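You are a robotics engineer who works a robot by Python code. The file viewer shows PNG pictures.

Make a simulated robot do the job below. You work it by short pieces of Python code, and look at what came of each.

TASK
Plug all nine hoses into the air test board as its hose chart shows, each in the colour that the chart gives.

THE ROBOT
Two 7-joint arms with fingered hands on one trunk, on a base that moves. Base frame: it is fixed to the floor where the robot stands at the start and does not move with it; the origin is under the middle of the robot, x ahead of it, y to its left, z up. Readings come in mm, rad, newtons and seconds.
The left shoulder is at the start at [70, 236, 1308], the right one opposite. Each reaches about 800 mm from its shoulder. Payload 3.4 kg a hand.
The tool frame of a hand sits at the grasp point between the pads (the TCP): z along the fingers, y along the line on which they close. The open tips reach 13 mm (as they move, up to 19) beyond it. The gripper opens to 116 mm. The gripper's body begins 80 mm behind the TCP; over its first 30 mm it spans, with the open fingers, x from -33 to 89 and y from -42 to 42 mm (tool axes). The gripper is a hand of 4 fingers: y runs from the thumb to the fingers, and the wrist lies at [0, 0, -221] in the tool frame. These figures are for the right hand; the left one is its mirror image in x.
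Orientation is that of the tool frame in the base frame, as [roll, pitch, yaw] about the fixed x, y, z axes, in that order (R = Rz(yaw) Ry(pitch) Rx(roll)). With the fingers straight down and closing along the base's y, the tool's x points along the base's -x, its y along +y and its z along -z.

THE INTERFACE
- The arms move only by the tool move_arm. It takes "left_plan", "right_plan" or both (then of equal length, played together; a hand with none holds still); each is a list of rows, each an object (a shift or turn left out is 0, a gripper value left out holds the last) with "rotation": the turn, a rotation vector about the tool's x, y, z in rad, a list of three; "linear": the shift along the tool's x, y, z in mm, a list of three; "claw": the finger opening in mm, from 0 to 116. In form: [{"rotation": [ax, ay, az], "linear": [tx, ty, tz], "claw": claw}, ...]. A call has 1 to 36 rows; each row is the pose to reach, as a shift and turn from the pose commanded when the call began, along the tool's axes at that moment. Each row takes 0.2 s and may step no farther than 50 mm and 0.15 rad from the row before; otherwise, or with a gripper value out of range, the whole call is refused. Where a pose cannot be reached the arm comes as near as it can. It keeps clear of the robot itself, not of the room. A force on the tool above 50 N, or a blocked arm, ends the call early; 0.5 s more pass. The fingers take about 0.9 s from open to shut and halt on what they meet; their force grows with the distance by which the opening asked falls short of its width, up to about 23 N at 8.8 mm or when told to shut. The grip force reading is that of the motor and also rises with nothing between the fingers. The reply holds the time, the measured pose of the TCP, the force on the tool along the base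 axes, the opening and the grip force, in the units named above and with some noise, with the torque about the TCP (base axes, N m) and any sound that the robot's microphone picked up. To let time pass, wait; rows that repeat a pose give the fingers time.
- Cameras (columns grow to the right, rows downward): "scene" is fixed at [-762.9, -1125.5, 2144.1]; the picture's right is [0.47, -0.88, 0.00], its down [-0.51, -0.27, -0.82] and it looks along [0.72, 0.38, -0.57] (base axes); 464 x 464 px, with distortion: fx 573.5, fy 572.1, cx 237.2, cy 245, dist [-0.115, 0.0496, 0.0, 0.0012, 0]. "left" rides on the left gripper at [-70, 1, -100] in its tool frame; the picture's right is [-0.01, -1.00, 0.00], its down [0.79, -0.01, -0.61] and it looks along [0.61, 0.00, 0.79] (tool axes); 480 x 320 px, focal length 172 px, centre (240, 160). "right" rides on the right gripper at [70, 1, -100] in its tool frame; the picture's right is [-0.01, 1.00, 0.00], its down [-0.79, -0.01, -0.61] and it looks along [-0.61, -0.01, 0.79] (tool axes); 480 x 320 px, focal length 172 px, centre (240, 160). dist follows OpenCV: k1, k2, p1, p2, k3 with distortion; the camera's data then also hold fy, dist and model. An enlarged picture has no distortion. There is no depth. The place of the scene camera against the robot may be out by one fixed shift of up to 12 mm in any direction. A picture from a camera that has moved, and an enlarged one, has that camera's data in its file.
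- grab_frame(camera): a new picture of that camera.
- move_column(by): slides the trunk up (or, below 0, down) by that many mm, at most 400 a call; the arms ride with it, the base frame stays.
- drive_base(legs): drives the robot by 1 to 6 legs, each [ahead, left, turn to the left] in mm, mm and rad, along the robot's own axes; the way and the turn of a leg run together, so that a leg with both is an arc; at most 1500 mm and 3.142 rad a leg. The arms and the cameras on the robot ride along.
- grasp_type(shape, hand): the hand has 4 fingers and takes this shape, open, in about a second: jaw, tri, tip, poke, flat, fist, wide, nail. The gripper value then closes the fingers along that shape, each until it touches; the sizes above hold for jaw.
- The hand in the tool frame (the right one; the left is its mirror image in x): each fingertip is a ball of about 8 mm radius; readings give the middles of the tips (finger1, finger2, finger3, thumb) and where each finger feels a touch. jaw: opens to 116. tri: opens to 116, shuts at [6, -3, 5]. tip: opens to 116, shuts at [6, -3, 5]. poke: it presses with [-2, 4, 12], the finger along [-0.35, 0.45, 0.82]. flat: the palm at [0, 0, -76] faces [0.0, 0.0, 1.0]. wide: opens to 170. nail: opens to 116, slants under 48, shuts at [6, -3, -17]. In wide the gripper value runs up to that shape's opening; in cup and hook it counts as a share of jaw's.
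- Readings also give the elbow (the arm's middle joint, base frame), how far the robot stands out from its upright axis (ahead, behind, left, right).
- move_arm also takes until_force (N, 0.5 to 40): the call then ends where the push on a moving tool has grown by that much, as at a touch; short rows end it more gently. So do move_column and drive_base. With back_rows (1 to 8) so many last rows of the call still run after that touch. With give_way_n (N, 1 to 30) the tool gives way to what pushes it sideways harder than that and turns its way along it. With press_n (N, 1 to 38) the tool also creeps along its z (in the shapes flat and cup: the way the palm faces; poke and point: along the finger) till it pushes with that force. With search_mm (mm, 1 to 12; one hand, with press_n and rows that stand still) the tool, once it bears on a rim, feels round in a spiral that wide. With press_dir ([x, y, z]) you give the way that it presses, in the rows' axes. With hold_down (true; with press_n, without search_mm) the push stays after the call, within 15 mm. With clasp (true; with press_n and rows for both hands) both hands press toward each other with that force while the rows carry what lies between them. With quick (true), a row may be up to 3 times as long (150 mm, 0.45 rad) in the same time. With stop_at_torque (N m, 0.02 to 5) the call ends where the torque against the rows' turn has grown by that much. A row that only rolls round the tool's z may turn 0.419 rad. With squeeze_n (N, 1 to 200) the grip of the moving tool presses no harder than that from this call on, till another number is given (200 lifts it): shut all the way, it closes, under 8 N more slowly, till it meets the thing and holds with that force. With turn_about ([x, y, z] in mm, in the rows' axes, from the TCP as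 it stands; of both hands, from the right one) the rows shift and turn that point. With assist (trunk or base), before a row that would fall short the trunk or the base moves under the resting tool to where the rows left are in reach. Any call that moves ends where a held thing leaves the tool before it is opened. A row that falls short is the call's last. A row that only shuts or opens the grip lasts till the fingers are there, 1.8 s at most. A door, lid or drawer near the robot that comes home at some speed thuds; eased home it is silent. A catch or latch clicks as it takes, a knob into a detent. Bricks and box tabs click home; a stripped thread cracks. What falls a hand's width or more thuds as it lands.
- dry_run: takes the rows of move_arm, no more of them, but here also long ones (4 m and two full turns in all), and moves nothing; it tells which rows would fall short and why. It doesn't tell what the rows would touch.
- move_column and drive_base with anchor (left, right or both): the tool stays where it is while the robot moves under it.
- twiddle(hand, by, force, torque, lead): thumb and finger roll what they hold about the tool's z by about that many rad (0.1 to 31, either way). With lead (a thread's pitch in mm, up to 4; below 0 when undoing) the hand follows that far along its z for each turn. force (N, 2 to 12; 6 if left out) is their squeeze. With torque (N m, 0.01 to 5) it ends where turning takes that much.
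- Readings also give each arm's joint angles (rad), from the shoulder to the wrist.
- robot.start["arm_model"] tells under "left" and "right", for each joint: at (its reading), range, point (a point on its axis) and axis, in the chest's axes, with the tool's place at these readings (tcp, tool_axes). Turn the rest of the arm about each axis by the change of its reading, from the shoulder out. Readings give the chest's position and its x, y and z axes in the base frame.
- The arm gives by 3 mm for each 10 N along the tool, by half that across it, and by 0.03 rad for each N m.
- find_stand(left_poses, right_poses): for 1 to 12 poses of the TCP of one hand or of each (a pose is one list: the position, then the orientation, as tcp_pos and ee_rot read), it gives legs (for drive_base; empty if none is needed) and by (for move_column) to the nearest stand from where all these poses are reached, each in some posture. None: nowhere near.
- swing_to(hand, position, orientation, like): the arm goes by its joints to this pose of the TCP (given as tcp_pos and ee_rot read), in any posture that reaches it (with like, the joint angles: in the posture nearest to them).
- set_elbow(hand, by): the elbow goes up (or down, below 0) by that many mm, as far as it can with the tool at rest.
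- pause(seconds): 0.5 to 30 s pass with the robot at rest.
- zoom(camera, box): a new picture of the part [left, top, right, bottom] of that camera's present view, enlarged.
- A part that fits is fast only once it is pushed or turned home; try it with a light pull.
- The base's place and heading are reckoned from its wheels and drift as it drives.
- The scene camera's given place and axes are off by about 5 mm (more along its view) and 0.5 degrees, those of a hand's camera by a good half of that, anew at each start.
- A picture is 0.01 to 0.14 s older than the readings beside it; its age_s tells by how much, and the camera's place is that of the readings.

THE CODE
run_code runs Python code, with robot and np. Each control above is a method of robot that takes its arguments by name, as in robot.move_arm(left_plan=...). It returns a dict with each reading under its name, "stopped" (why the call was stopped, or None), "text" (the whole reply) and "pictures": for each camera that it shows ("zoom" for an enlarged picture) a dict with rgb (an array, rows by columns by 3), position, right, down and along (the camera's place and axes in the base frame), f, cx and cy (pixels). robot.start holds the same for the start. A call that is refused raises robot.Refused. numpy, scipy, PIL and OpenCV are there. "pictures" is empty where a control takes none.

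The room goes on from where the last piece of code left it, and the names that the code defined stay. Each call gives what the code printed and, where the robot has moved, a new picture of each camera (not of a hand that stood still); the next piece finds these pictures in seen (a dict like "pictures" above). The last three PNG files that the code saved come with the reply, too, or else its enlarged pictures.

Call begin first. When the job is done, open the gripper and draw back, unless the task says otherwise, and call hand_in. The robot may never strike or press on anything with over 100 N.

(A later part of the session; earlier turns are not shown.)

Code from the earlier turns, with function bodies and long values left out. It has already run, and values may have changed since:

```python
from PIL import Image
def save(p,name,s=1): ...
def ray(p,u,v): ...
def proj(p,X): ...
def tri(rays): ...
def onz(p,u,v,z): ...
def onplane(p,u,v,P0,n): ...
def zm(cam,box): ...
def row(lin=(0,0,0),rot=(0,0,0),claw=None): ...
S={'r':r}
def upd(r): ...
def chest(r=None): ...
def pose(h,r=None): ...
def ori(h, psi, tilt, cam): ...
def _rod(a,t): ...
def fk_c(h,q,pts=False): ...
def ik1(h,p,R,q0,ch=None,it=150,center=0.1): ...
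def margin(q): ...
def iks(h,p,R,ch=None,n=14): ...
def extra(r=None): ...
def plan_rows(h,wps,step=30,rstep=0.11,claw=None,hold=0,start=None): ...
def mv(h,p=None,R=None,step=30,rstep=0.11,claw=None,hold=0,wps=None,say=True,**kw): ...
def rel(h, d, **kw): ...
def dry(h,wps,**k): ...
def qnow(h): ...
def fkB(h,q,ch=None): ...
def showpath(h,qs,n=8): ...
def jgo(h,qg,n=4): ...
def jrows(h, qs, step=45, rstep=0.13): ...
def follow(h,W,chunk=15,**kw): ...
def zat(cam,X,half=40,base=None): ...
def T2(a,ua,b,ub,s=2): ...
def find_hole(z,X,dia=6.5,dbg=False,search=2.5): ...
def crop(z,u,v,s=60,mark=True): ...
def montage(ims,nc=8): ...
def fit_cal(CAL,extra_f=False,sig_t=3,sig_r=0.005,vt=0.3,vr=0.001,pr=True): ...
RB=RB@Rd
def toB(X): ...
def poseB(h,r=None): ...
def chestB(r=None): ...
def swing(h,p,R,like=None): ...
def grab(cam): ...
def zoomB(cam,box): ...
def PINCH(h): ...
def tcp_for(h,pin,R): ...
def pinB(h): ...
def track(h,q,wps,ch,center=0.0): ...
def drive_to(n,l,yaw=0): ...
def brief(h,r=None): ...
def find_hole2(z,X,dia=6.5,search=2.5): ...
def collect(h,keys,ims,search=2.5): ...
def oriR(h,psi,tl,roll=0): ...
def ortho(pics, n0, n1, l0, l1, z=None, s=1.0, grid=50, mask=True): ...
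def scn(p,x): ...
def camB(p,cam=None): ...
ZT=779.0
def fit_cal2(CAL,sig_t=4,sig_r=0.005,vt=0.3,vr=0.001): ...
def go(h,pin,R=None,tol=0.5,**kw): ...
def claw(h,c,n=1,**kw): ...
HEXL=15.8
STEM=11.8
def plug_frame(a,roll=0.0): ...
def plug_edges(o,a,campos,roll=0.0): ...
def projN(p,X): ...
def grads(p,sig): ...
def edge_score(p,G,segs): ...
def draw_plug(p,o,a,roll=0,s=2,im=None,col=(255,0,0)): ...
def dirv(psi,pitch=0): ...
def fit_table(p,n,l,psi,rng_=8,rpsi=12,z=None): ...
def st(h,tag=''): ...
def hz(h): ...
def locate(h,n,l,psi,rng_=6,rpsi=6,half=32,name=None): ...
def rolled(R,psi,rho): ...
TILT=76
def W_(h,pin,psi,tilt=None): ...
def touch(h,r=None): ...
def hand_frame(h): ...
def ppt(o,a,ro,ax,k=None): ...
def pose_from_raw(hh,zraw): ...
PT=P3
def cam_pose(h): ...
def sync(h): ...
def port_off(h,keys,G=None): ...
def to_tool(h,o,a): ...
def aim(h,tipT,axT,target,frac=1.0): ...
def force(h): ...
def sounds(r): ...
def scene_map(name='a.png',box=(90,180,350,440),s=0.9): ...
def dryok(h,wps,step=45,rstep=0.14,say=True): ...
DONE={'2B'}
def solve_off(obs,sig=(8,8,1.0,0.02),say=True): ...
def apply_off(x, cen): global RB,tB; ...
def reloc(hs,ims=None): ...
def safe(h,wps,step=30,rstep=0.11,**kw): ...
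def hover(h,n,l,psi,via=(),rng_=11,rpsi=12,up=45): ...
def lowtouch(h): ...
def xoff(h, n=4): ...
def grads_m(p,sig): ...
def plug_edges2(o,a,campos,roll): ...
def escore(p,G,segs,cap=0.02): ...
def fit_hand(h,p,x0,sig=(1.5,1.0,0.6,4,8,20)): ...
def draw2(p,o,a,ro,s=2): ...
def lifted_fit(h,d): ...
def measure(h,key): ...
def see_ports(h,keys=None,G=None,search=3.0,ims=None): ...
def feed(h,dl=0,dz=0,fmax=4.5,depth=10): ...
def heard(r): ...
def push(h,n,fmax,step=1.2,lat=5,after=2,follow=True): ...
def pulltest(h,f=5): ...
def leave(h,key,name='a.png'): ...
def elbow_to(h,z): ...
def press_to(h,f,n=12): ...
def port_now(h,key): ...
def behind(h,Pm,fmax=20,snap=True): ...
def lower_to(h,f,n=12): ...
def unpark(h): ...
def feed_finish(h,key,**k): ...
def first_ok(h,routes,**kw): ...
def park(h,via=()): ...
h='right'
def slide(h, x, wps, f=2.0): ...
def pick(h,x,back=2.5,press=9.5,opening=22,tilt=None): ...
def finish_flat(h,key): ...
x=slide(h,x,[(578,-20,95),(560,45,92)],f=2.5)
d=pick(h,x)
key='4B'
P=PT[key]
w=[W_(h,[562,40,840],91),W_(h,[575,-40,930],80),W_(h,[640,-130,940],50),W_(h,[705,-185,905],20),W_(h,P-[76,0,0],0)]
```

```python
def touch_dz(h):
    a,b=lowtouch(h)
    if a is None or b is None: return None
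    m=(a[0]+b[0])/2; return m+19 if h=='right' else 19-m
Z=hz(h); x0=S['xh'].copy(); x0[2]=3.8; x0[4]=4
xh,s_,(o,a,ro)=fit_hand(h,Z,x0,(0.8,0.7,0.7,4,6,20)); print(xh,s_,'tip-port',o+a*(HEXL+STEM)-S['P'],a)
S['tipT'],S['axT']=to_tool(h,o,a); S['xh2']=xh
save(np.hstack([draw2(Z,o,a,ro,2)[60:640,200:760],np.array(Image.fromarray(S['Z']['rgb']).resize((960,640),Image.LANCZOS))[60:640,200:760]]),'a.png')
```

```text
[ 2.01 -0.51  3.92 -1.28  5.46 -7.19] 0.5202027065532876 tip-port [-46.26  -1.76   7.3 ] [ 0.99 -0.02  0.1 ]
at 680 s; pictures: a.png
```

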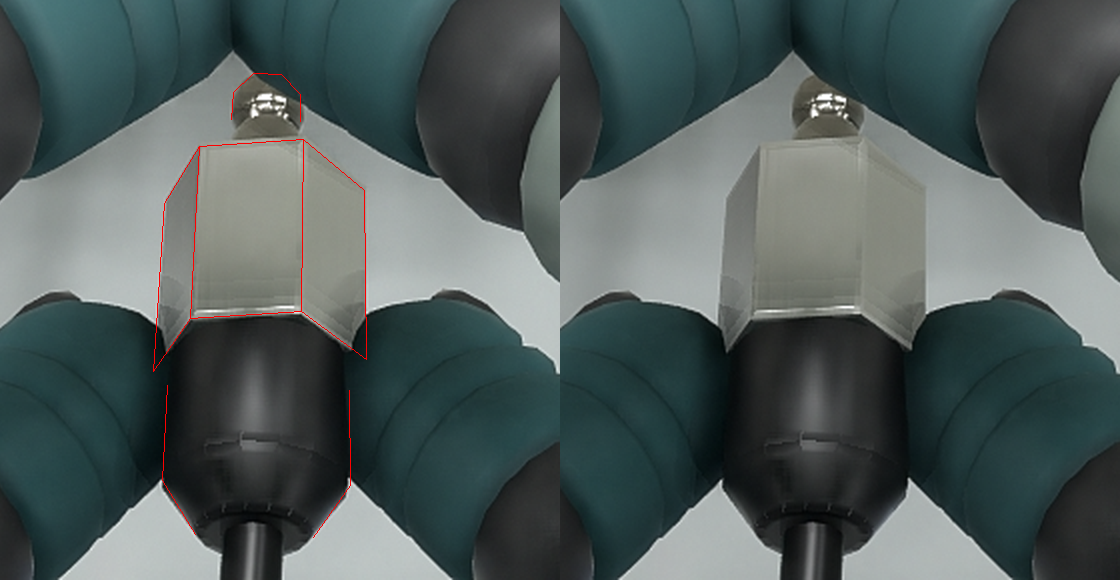

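```python
def feed_quick(h,fmax=6,depth=9):
    P=S['P']; tipT,axT=S['tipT'],S['axT']
    p1,R1=aim(h,tipT,axT,P-[20,0,0]); p2,_=aim(h,tipT,axT,P-[4,0,0])
    wps=[(p1,R1),(p2,R1)]+[(p2+[k,0,0],R1) for k in np.arange(1.3,4+depth,1.3)]
    r=mv(h,wps=wps,step=9,rstep=0.05,say=False,until_force=fmax); upd(robot.pause(seconds=0.5)); p,R=sync(h); d=p+R@tipT-P
    print('after',d,'F',force(h),heard(r),r['stopped']); st(h); save(hz(h),'a.png',1.5); return d
dd=feed_quick(h)
```

```text
after [ 7.36 -0.25 -1.61] F [ 0.13 -0.05 -0.25] [] None
 t 684.8 pin [ 789.7 -197.5  852.7] F [ 0.1 -0.1 -0.2] gap 4.3 grip 0.1 tips [-18.9, 10.2, 4.8] [-19.3, -10.1, 5.0] no touch
at 685 s; pictures: scene, right, a.png
```

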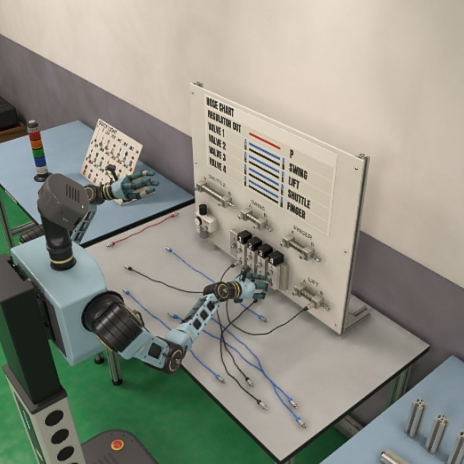

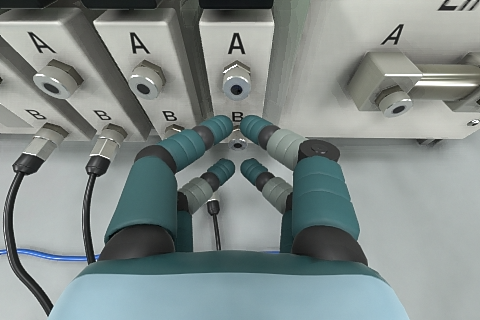

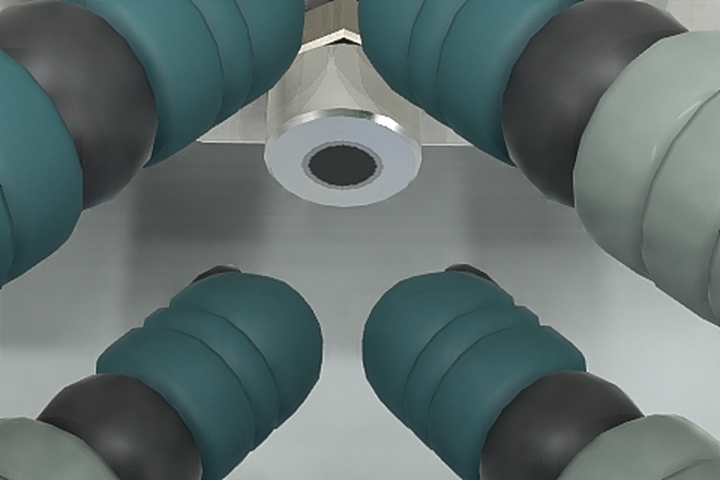

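```python
claw(h,40,squeeze_n=200); safe(h,[W_(h,[740,-200,862],0)],hold=1); upd(robot.pause(seconds=0.5))
G=grab(h); Z=zat(h,[770,-175,786],50,G); save(ortho([G,Z],660,860,-300,-80,s=4,grid=10,mask=False),'a.png')
z=zoomB('scene',[170,240,330,400]); save(z,'b.png',2)
```

```text
right t 686.6 stop None pin [ 741.5 -198.9  861. ] z [ 0.97 -0.01 -0.24] F [ 1.1 -0.1  0.4] gap 39.4 grip 0.0 q [ 0.23 -0.13 -0.39  1.47 -0.82 -0.57  2.38] el [ 245. -321.  913.]
at 687 s; pictures: scene, right, a.png, b.png
```

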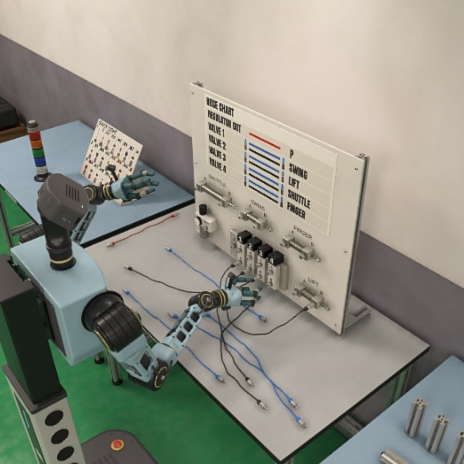

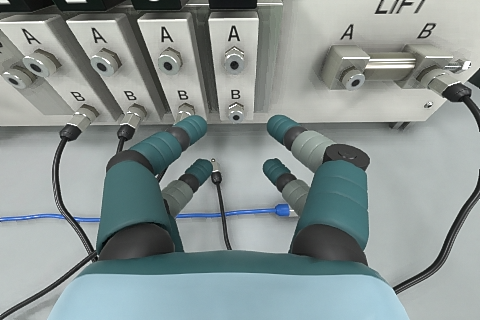

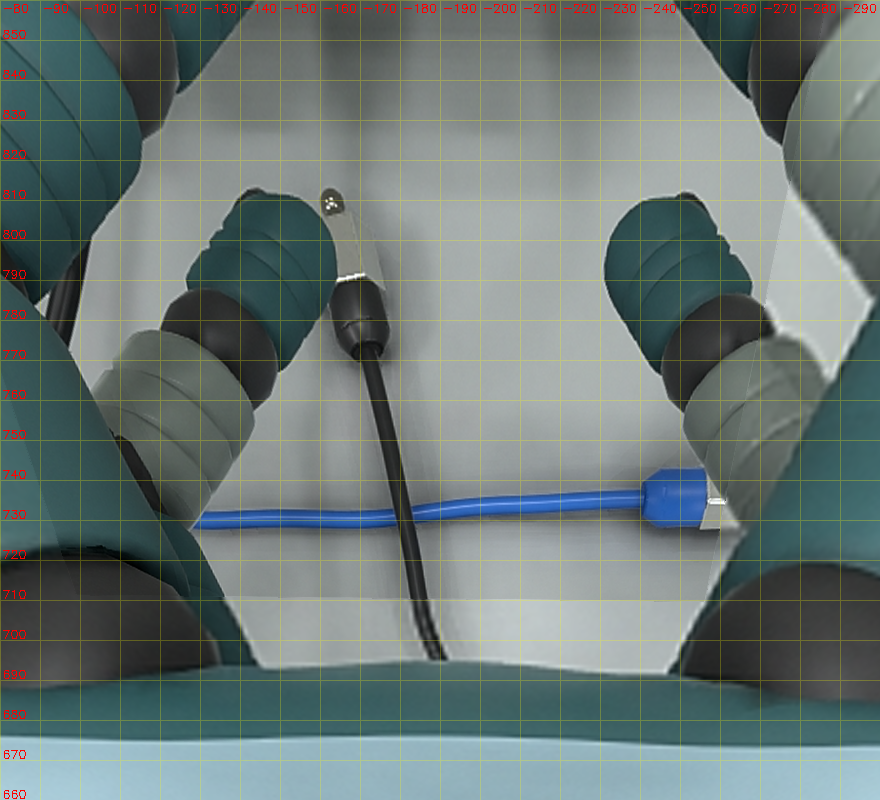

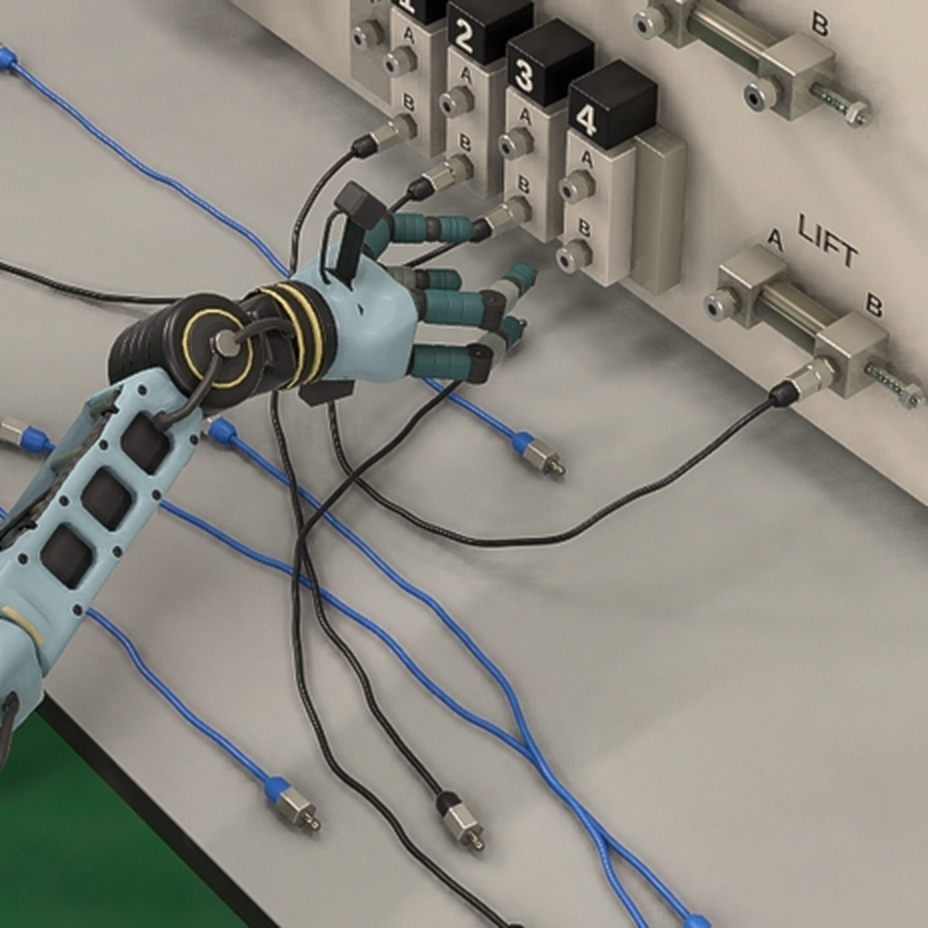

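```python
def roll_state(h,x0=None):
    sync(h); Z=hz(h); d=touch_dz(h)
    if d is None: return None,Z
    x0=np.array([2.0,0,d+0.8,0,1,0] if x0 is None else np.r_[x0[:2],d+0.8,x0[3:5],0]); xh,s_,(o,a,ro)=fit_hand(h,Z,x0,(1.5,1,0.8,3,5,25))
    return xh,draw2(Z,o,a,ro,1)
def pick(h,x,back=2.5,press=8.5,opening=22,tilt=None,rho=4,up=11,sq=7):
    tilt=tilt or TILT; S['tilt']=tilt
    sync(h); o=np.array([x[0],x[1],ZT+7]); a=dirv(x[2]); R=ori(h,x[2],tilt,'front')
    go(h,o-a*back+[0,0,up],R,claw=opening,step=15,hold=2,say=False)
    upd(robot.pause(seconds=0.5)); sync(h)
    Z=zat(h,o+a*3,30); x2,s_=fit_table(Z,x[0],x[1],x[2],3.2,0); ims=[draw_plug(Z,np.array([x2[0],x2[1],ZT+7]),dirv(x2[2]),s=1)]; print('refit',x2,round(s_,3))
    if np.hypot(*(x2-x)[:2])>5 or abs(x2[2]-x[2])>4: print('refit far off'); save(ims[0],'a.png'); return None
    o=np.array([x2[0],x2[1],ZT+7]); a=dirv(x2[2]); R=rolled(ori(h,x2[2],tilt,'front'),x2[2],rho)
    go(h,o-a*back+[0,0,4],R,step=4,hold=2,say=False)
    for i in range(10):
        F=force(h)[2]
        if F>press-1.0: break
        rel(h,[0,0,-float(np.clip((press-F)/5,0.4,1.5))],hold=2,say=False)
    st(h,'down')
    claw(h,9,squeeze_n=sq); st(h,'closed'); ims.append(hz(h)['rgb'])
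    rel(h,[0,0,10],step=3,hold=1,say=False); d=xoff(h); print('offset',d)
    if d is None: ims.append(hz(h)['rgb']); save(np.hstack(ims),'a.png'); return None
    if S['r'][h+'_gripper_force']<5: claw(h,4.5)
    S['pickims']=ims; return watch(h,3)
def watch(h,n,dt=3):
    ims=S.pop('pickims',[]); xh=None
    for i in range(n):
        upd(robot.pause(seconds=dt if i else 0.5)); xh,im=roll_state(h,xh); st(h)
        if xh is None: ims.append(im['rgb']); break
        print('   in hand',xh); ims.append(im); S['xh']=xh
        if abs(xh[5])>22 or abs(xh[2]-0.8)>2.2: break
    save(montage(ims,3),'a.png'); return xh
x,s_=fit_table(Z,786,-169,12,6,12); print(x,s_)
o=np.array([x[0],x[1],ZT+7]); a=dirv(x[2])
safe(h,[W_(h,[740,-205,815],5),W_(h,o-25*a+[0,0,15],x[2])],step=12,claw=22,hold=1,until_force=6); st(h)
xh=pick(h,x,rho=4,up=9)
```

```text
[ 784.98 -168.79   13.67] 0.29390680004453046
right t 691.1 stop None pin [ 758.4 -175.1  802.5] z [ 0.94  0.23 -0.24] F [-0.6  0.1 -0.8] gap 21.6 grip 0.2 q [ 0.34 -0.02 -0.46  1.19 -0.67 -0.26  2.4 ] el [ 274. -351.  922.]
 t 691.1 pin [ 758.4 -175.1  802.5] F [-0.6  0.1 -0.8] gap 21.6 grip 0.2 tips [-19.3, 18.5, 5.0] [-18.9, -19.5, 4.4] no touch 
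refit [ 785.64 -168.8    13.45] 0.328
down t 698.8 pin [ 784.  -168.5  787.4] F [-1.3  0.3  8.2] gap 21.4 grip 0.0 tips [-18.9, 19.3, 5.3] [-18.9, -19.5, 4.4] right_touch: [-, [-24.1, 20.3, 13.0], -, -] 
closed t 700.4 pin [ 784.1 -169.9  786.9] F [ 0.7 -1.7  8. ] gap 11.0 grip 0.0 tips [-18.8, 15.8, 5.5] [-19.2, -13.0, 5.4] right_touch: [-, [-22.7, 15.7, 9.8], [-20.2, -6.8, 5.3], -] 
offset 0.03750000000000142
 t 705.6 pin [ 783.3 -170.3  792.5] F [-0.2 -0.3  0.1] gap 7.7 grip 6.5 tips [-19.3, 12.9, 4.8] [-18.9, -13.2, 5.1] right_touch: [-, [-18.1, 8.7, 4.5], [-19.3, -6.5, 5.2], -] 
   in hand [ -0.04  -0.21   0.99  -1.92   0.48 -25.34]
at 706 s; pictures: scene, right, a.png
```

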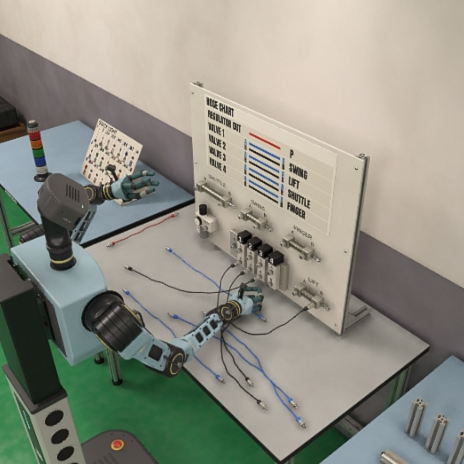

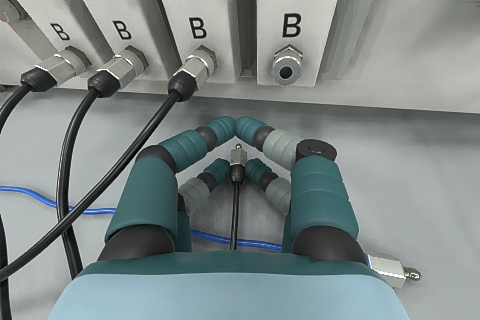

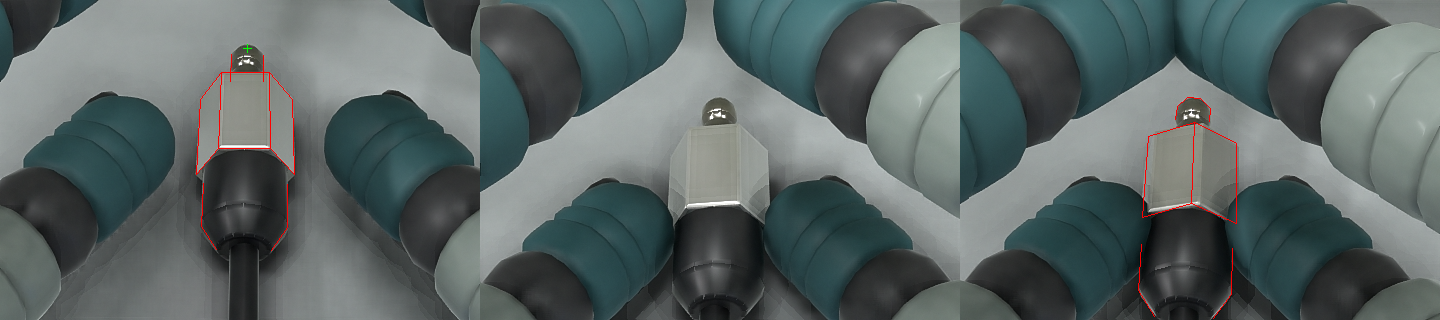

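```python
safe(h,[W_(h,[745,-205,805],5),W_(h,[735,-210,850],0),W_(h,P-[76,0,0],0)],step=14,rstep=0.06,hold=2)
def measure(h,key):
    upd(robot.pause(seconds=0.5)); st(h); sync(h); G=grab(h); ims=[]
    obs=see_ports(h,G=G,ims=ims); Z=hz(h)
    if not obs: print('no port seen'); save(G,'a.png',2); return False
    x,cen,tf=solve_off(obs,sig=(3,3,1,0.005)); S['P']=tf(x,PT[key]); S['off']=(x,cen); S['obs']=obs
    d=touch_dz(h)
    if d is None: print('NO TOUCH'); save(Z,'a.png',2); return False
    x0=S['xh'].copy(); x0[2]=(x0[2]+d+0.8)/2; x0[5]=0; xh,s_,(o,a,ro)=fit_hand(h,Z,x0,(1.0,0.8,0.7,4,8,30)); print('in hand',xh,round(s_,3))
    S['tipT'],S['axT']=to_tool(h,o,a); S['xh2']=xh; S['Z']=Z
    print('tip-port',o+a*(HEXL+STEM)-S['P'],'axis',a)
    im=draw2(Z,o,a,ro,2)[60:640,260:700]
    m=montage(ims,2)[:580]; side=np.zeros((580,160,3),np.uint8); side[:m.shape[0]]=m; save(np.hstack([im,side]),'a.png',0.8); return s_
measure(h,key)
```

```text
right t 708.1 stop None pin [ 736.4 -196.7  858.6] z [ 0.97 -0.   -0.25] F [-0.3  0.5 -0.2] gap 7.6 grip 7.2 q [ 0.22 -0.14 -0.39  1.47 -0.84 -0.58  2.38] el [ 244. -318.  914.]
  >> right_touch: [-, [-17.1, 7.8, 3.5], [-20.4, -6.8, 5.1], -]
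 t 708.6 pin [ 736.4 -197.   858.5] F [ 0.  -0.2  0. ] gap 7.6 grip 6.7 tips [-19.3, 12.9, 4.8] [-18.9, -13.2, 5.1] right_touch: [-, [-17.2, 7.4, 4.4], [-19.9, -7.4, 5.2], -] 
ports ['4B', 'P', '1A', '2A', '3A', '4A', 'LiA'] off [-0.57  0.17 -0.11] yaw mrad 2.5 sd [0.11 0.07 0.06] 0.8 max px 0.8
in hand [ -0.01  -0.17   1.13  -1.97   1.49 -23.99] 0.641
tip-port [-47.71  -0.21   1.74] axis [ 1.   -0.04  0.02]
at 709 s; pictures: scene, right, a.png
```

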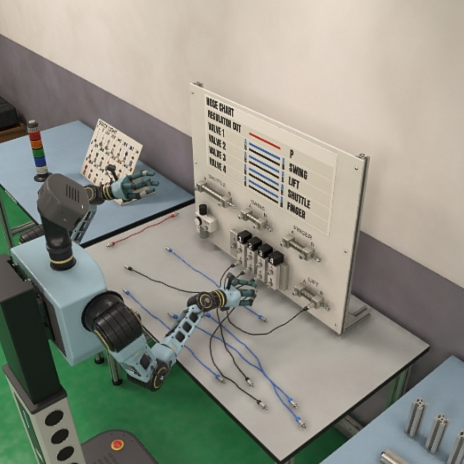

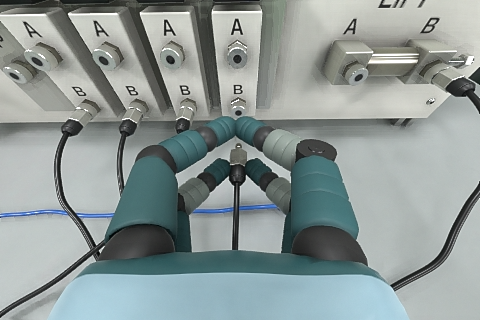

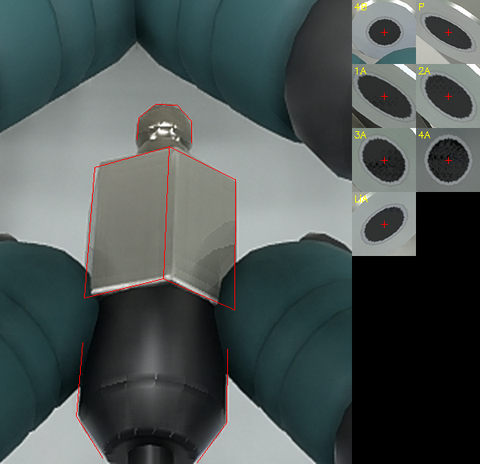

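```python
feed_finish(h,key)
```

```text
before [-3.38 -1.03  1.06]
after [ 4.92 -0.72  1.35] F [-0.5  -0.24 -0.31] [] True
sq t 720.5 pin [ 789.  -197.2  858.5] F [-0.1 -0.4 -0.2] gap 7.5 grip 22.6 tips [-18.9, 10.6, 3.8] [-19.1, -10.9, 4.0] right_touch: [-, [-17.7, 8.1, 4.5], [-19.4, -7.6, 4.2], -] 
-0.6/-0.7/-0.2 | -3.8/-0.8/-0.5 | -5.3/-1.4/0.2 | -7.7/-1.6/-0.2 | -8.1/-1.5/0.7 | -10.1/-1.4/0.1 | -11.6/-0.6/0.4 | -11.9/-1.2/0.5 | -10.3/-0.6/0.7 ['heard: snap'] | -10.5/-0.1/0.7 | -13.1/-1.1/0.9
 t 728.8 pin [ 795.7 -197.9  856.8] F [-13.1  -1.1   0.9] gap 7.6 grip 22.8 tips [-18.9, 10.6, 3.8] [-19.1, -10.9, 4.0] right_touch: [-, [-18.2, 6.2, 4.6], [-18.8, -7.1, 3.8], -] 
pull [np.float64(-8.7), np.float64(-5.2), np.float64(2.0), np.float64(5.6)]
press [-1.6, -4.9, -9.8, -12.7, -14.5]
DONE ['1B', '2B', '3B', '4B', 'LiB']
at 740 s; pictures: scene, right, b.png, a.png
```

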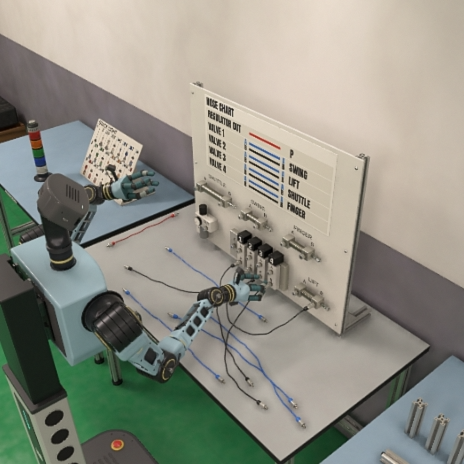

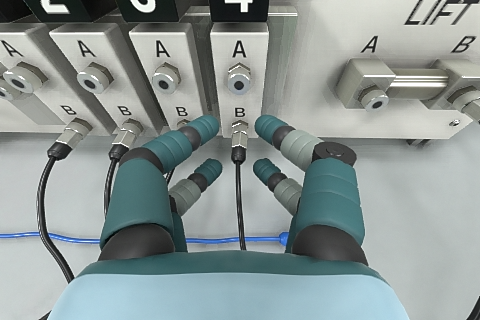

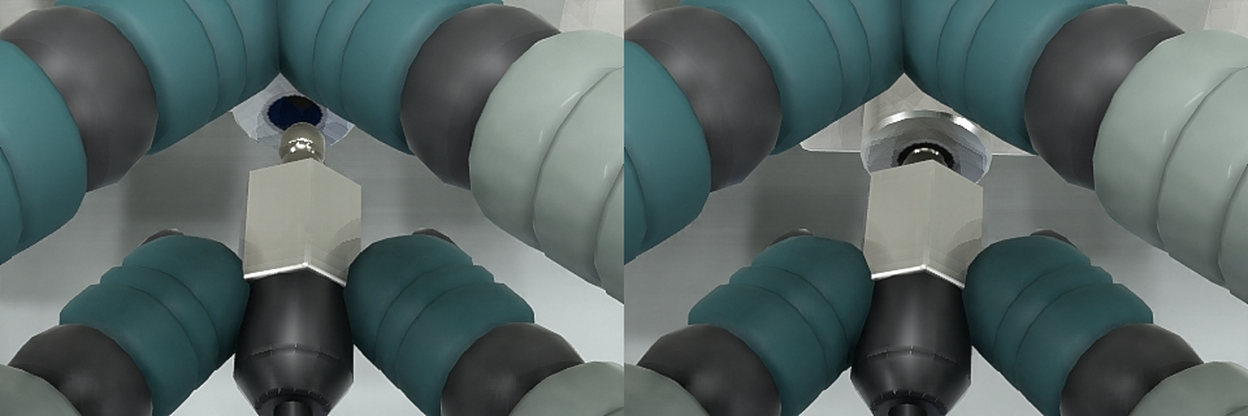

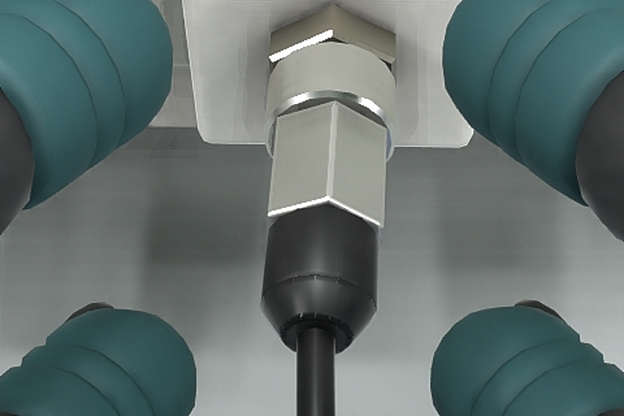

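```python
safe(h,[W_(h,[735,-200,905],3),W_(h,[640,-170,1000],25,65)],claw=116,hold=1); elbow_to(h,940); upd(robot.pause(seconds=0.5))
G=grab(h); save(G,'c.png',2)
safe(h,[W_(h,[600,-60,1040],55,85)],hold=1); elbow_to(h,940)
z=scene_map(); save(zoomB('scene',[140,240,340,440]),'b.png',2)
```

```text
right t 742.3 stop None pin [ 641.5 -169.5 1000.8] z [ 0.82  0.38 -0.42] F [-0.5 -0.2  0. ] gap 116.0 grip 0.0 q [ 0.34  0.15 -0.47  2.13  0.14 -1.22  1.76] el [ 274. -397.  925.]
right t 744.5 stop None pin [ 599.3  -60.7 1040.3] z [ 0.58  0.81 -0.08] F [-0.3 -0.5  0. ] gap 116.0 grip 0.0 q [ 0.37  0.28 -0.59  2.06  0.73 -0.69  1.39] el [ 278. -427.  930.]
at 745 s; pictures: scene, right, c.png, a.png, b.png
```

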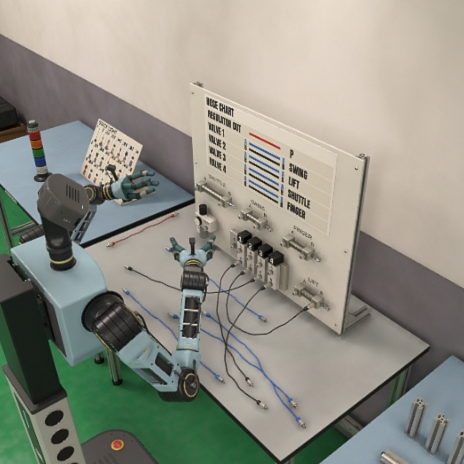

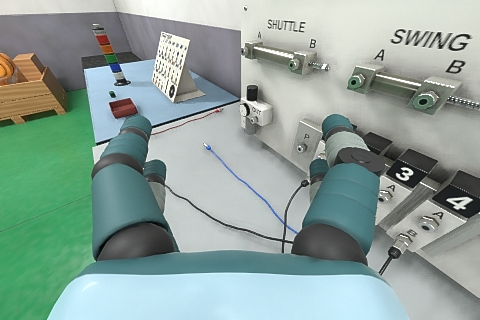

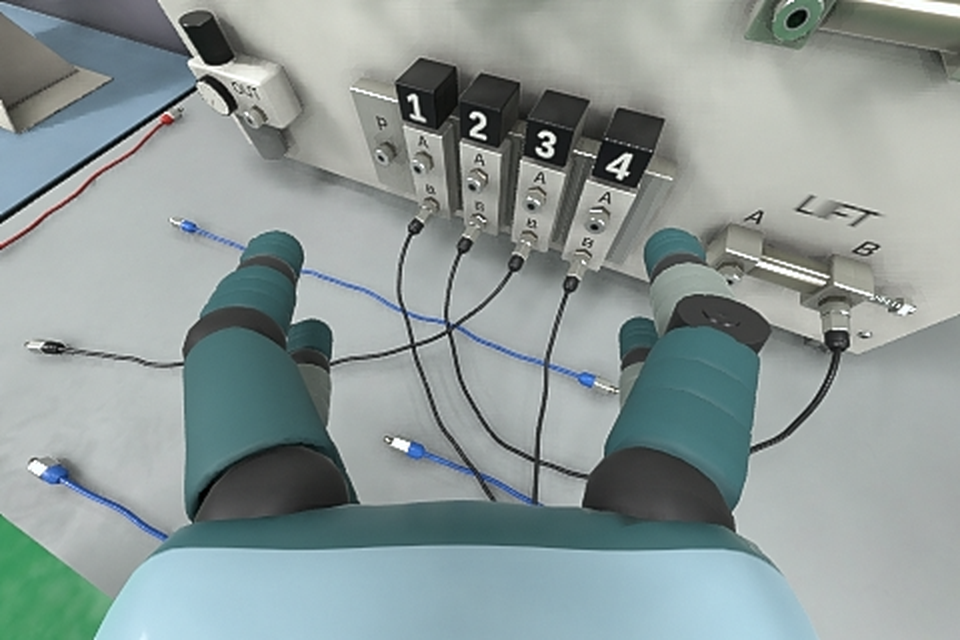

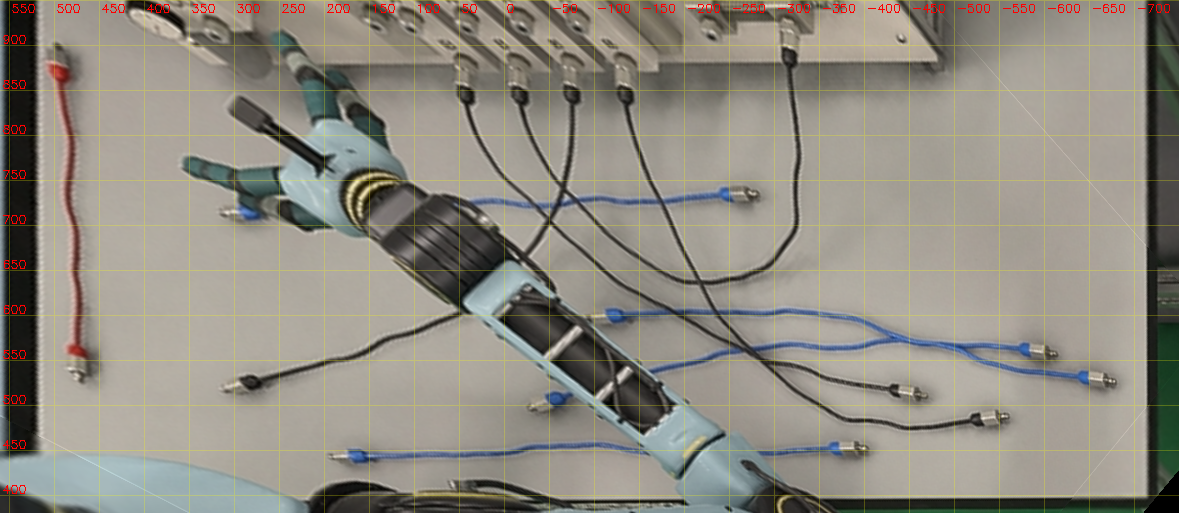

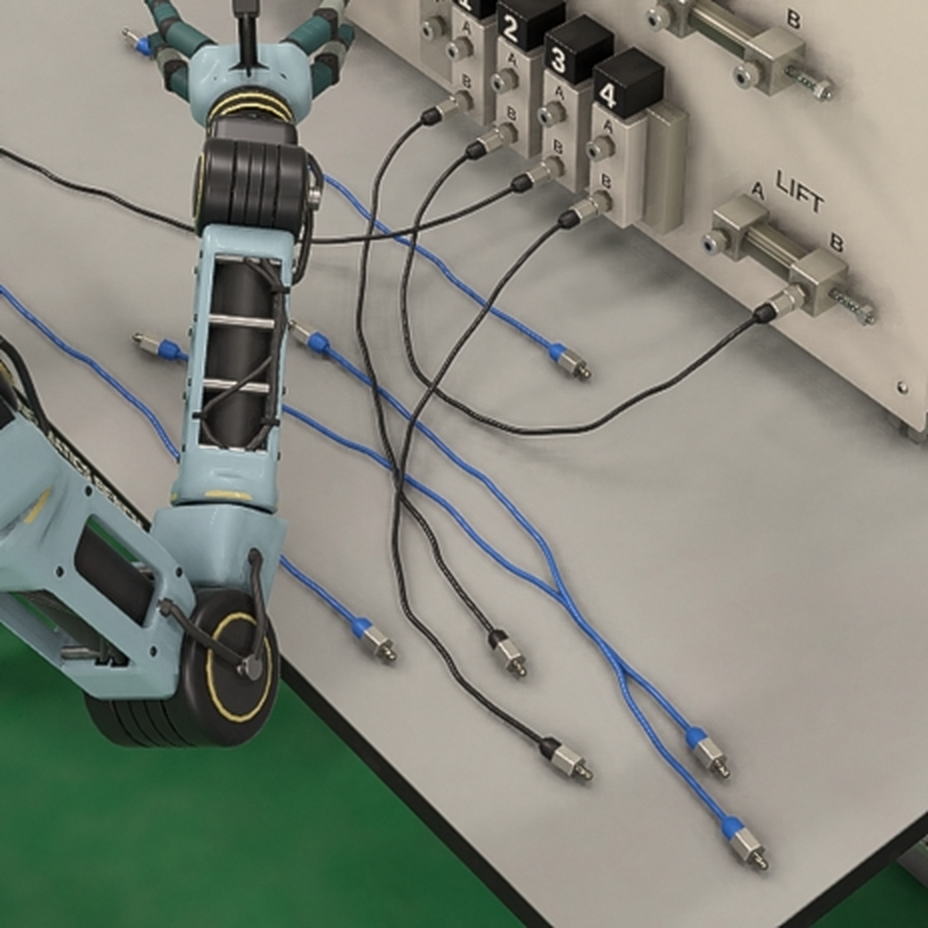

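```python
safe(h,[W_(h,[590,-90,930],70)],claw=40,hold=1); elbow_to(h,935)
x=hover(h,600,-118,95,rng_=6,rpsi=6)
```

```text
right t 746.1 stop None pin [589.6 -89.8 930.1] z [ 0.33  0.91 -0.24] F [-0.1  0.2 -0.3] gap 40.3 grip 0.0 q [ 0.44  0.5  -0.69  1.81  1.47 -0.66  0.76] el [ 284. -483.  954.]
right t 746.9 stop None pin [589.2 -89.5 930. ] z [ 0.33  0.91 -0.24] F [ 0.4 -0.5  0.2] gap 41.0 grip 0.1 q [ 0.36  0.41 -0.58  1.81  1.39 -0.78  0.75] el [ 268. -461.  939.]
right t 748.3 stop None pin [ 600.9 -133.   831.4] z [-0.08  0.97 -0.23] F [ 0.  -1.1  0.5] gap 30.5 grip 0.1 q [ 0.59  0.26 -0.55  1.01  1.85 -1.34 -0.06] el [ 329. -421.  960.]
plug [ 600.28 -117.3    95.05] score 0.306
at 749 s; pictures: scene, right, a.png
```

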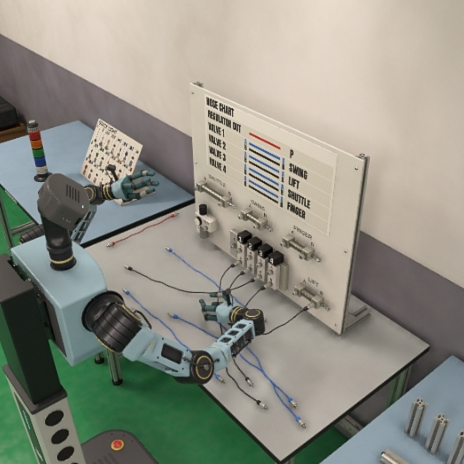

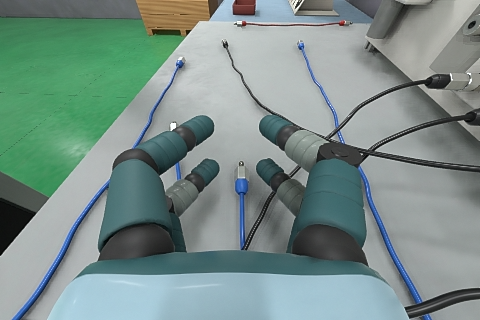

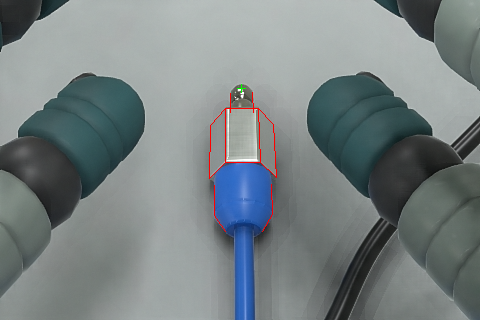

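```python
xh=pick(h,x,rho=-4)
```

```text
refit [ 601.04 -116.72   94.88] 0.328
down t 755.2 pin [ 602.3 -119.9  787.6] F [-0.2 -0.7  8.3] gap 22.3 grip 0.1 tips [-19.2, 19.2, 5.1] [-18.9, -18.6, 4.4] right_touch: [-, -, [-24.2, -19.7, 11.8], -] 
closed t 756.6 pin [ 601.4 -119.6  787.2] F [-1.7 -0.9  8. ] gap 11.1 grip 5.9 tips [-18.8, 10.4, 3.6] [-19.2, -16.2, 5.3] right_touch: [-, [-19.7, 5.4, 3.8], [-21.1, -13.9, 7.8], -] 
offset -0.4250000000000007
 t 761.8 pin [ 600.6 -120.4  794.3] F [ 0.2  0.2 -0.2] gap 7.5 grip 6.5 tips [-19.5, 13.0, 5.5] [-18.8, -13.5, 4.8] right_touch: [-, [-20.5, 7.0, 5.3], [-18.8, -6.8, 4.9], -] 
   in hand [ 1.31 -0.79  0.15  0.52  1.13 27.12]
at 762 s; pictures: scene, right, a.png
```

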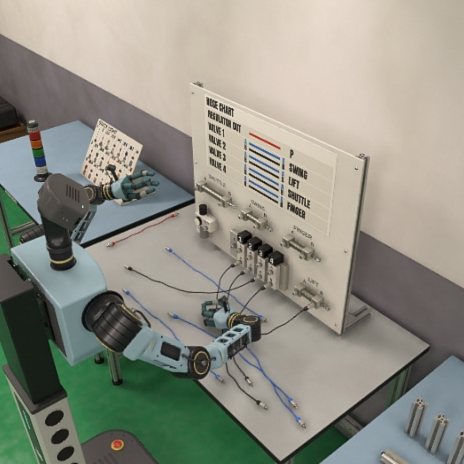

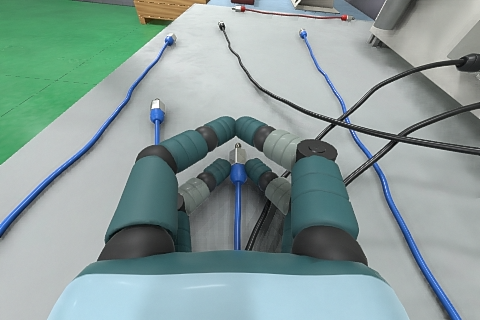

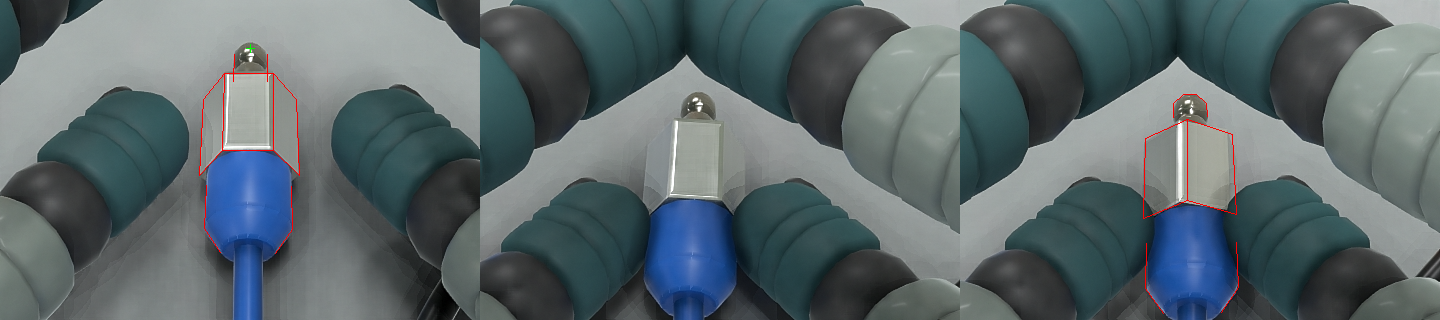

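```python
def firm(h):
    claw(h,0,squeeze_n=200); upd(robot.pause(seconds=1.5)); xh,im=roll_state(h,S['xh']); st(h,'firm'); print('   in hand',xh)
    if xh is not None: S['xh']=xh
    return xh
xh=firm(h)
if xh is not None and abs(xh[2])<3:
    key='4A'; P=PT[key]
    safe(h,[W_(h,[598,-110,850],94),W_(h,[600,-110,930],80),W_(h,[650,-160,950],48),W_(h,[705,-190,935],20),W_(h,P-[76,0,0],0)],step=20,rstep=0.09,hold=2)
    measure(h,key)
```

```text
firm t 768.6 pin [ 600.6 -120.4  794.3] F [-0.2  0.2 -0.3] gap 7.4 grip 23.2 tips [-18.6, 12.4, 5.0] [-19.5, -12.1, 4.3] right_touch: [-, [-18.8, 6.8, 5.0], [-18.4, -7.3, 4.6], -] 
   in hand [ 0.19 -0.96  1.07  0.81  0.51 28.92]
right t 776.9 stop None pin [ 735.4 -196.7  913.5] z [ 0.97 -0.   -0.24] F [ 0.3 -0.5 -0.5] gap 0.1 grip 24.0 q [ 0.28 -0.09 -0.45  1.61 -0.68 -0.74  2.28] el [ 258. -330.  916.]
  >> heard: thud
 t 777.4 pin [ 735.4 -196.3  913.4] F [0.2 0.1 0.1] gap 0.1 grip 23.2 tips [-18.4, 4.9, 3.6] [-19.3, -5.0, 4.9] no touch 
ports ['P', '1A', '2A', '3A', 'LiA'] off [-0.06 -0.52  1.85] yaw mrad 1.5 sd [0.15 0.12 0.11] 1.0 max px 0.3
NO TOUCH
at 777 s; pictures: scene, right, a.png
```

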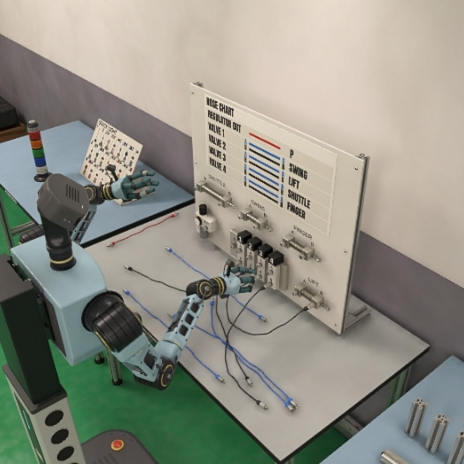

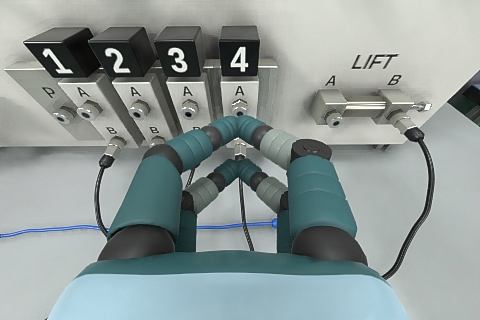

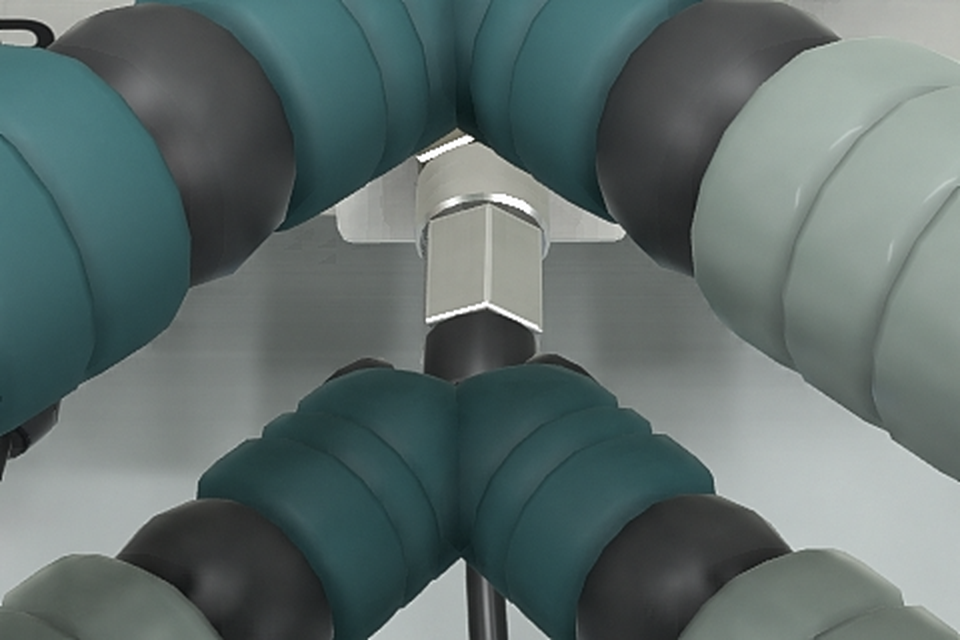

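```python
claw(h,116); safe(h,[W_(h,[640,-120,990],25,65)],hold=1); elbow_to(h,940); upd(robot.pause(seconds=0.5))
G=grab(h); save(G,'c.png',2)
safe(h,[W_(h,[540,-330,1150],40,95)],hold=1)
z=scene_map(); save(zoomB('scene',[140,240,340,440]),'b.png',2)
```

```text
right t 780.2 stop None pin [ 642.7 -121.1  988.5] z [ 0.82  0.39 -0.42] F [-1.2  0.   0.4] gap 115.7 grip 0.1 q [ 0.35  0.05 -0.58  2.04  0.01 -1.18  1.82] el [ 276. -365.  922.]
right t 781.2 stop None pin [ 642.5 -121.   988.3] z [ 0.82  0.39 -0.42] F [-0.9 -0.3  0.9] gap 115.7 grip 0.0 q [ 0.46  0.19 -0.68  2.04  0.06 -1.18  1.99] el [ 296. -404.  934.]
DRY: right hand would fall short: row 5, 6, 7 (row 5: joint 4 at its end (1 is at the shoulder); short by 11.0 mm and 0.017 rad; the last pose is in reach with the trunk moved by -50.0 mm; with assist the robot looks for a place from which the rows are in reach)
right fingertips at the last pose, as now bent (base frame): [[385.0, -576.0, 1189.0], [388.0, -575.0, 1151.0], [350.0, -449.0, 1151.0], [347.0, -450.0, 1189.0]]
Traceback (most recent call last):
  File "code104", line 4, in <module>
    safe(h,[W_(h,[540,-330,1150],40,95)],hold=1)
    ~~~~^^^^^^^^^^^^^^^^^^^^^^^^^^^^^^^^^^^^^^^^
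  File "code62", line 3, in safe
    if not dryok(h,wps): raise RuntimeError('not reachable')
                         ^^^^^^^^^^^^^^^^^^^^^^^^^^^^^^^^^^^
RuntimeError: not reachable
at 782 s; pictures: scene, right, c.png
```

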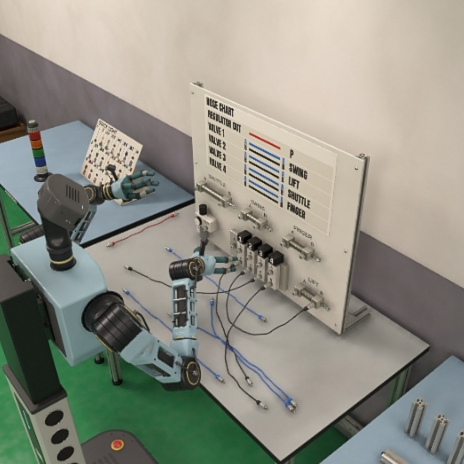

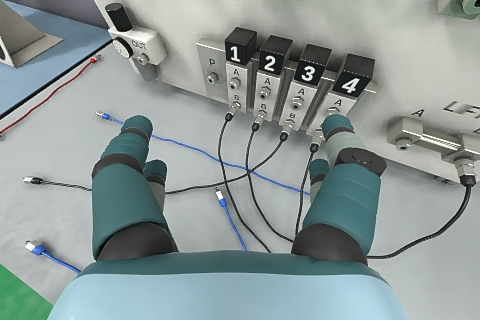

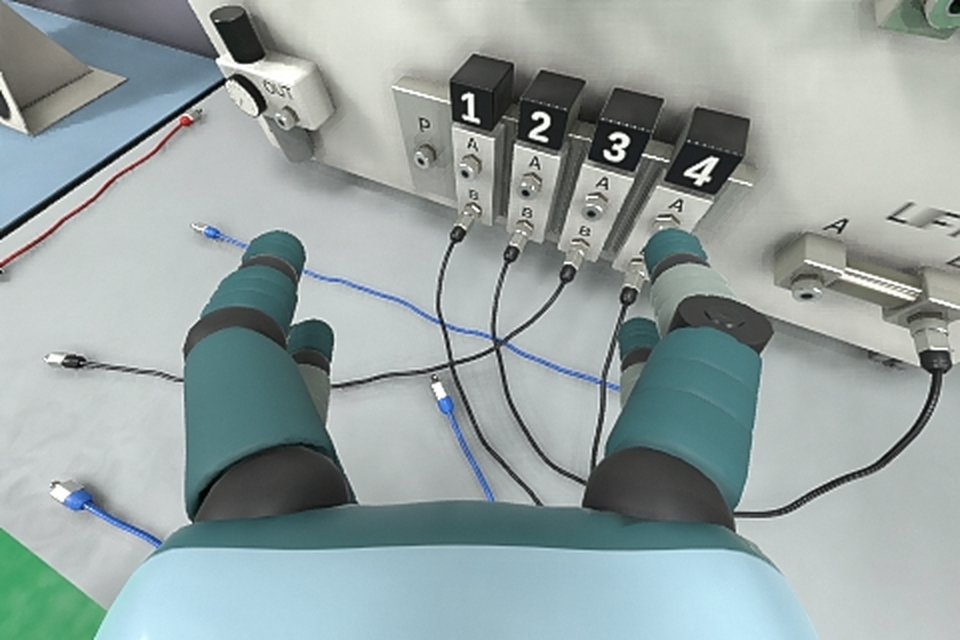

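```python
print(onz(G,443/2,398/2,786),onz(G,436/2,378/2,786),onz(G,490/2,495/2,782))
z=scene_map(); save(zoomB('scene',[170,270,330,430]),'b.png',2)
```

```text
[654.81 -75.93 786.  ] [669.74 -60.22 786.  ] [ 597.51 -151.38  782.  ]
at 782 s; pictures: a.png, b.png
```

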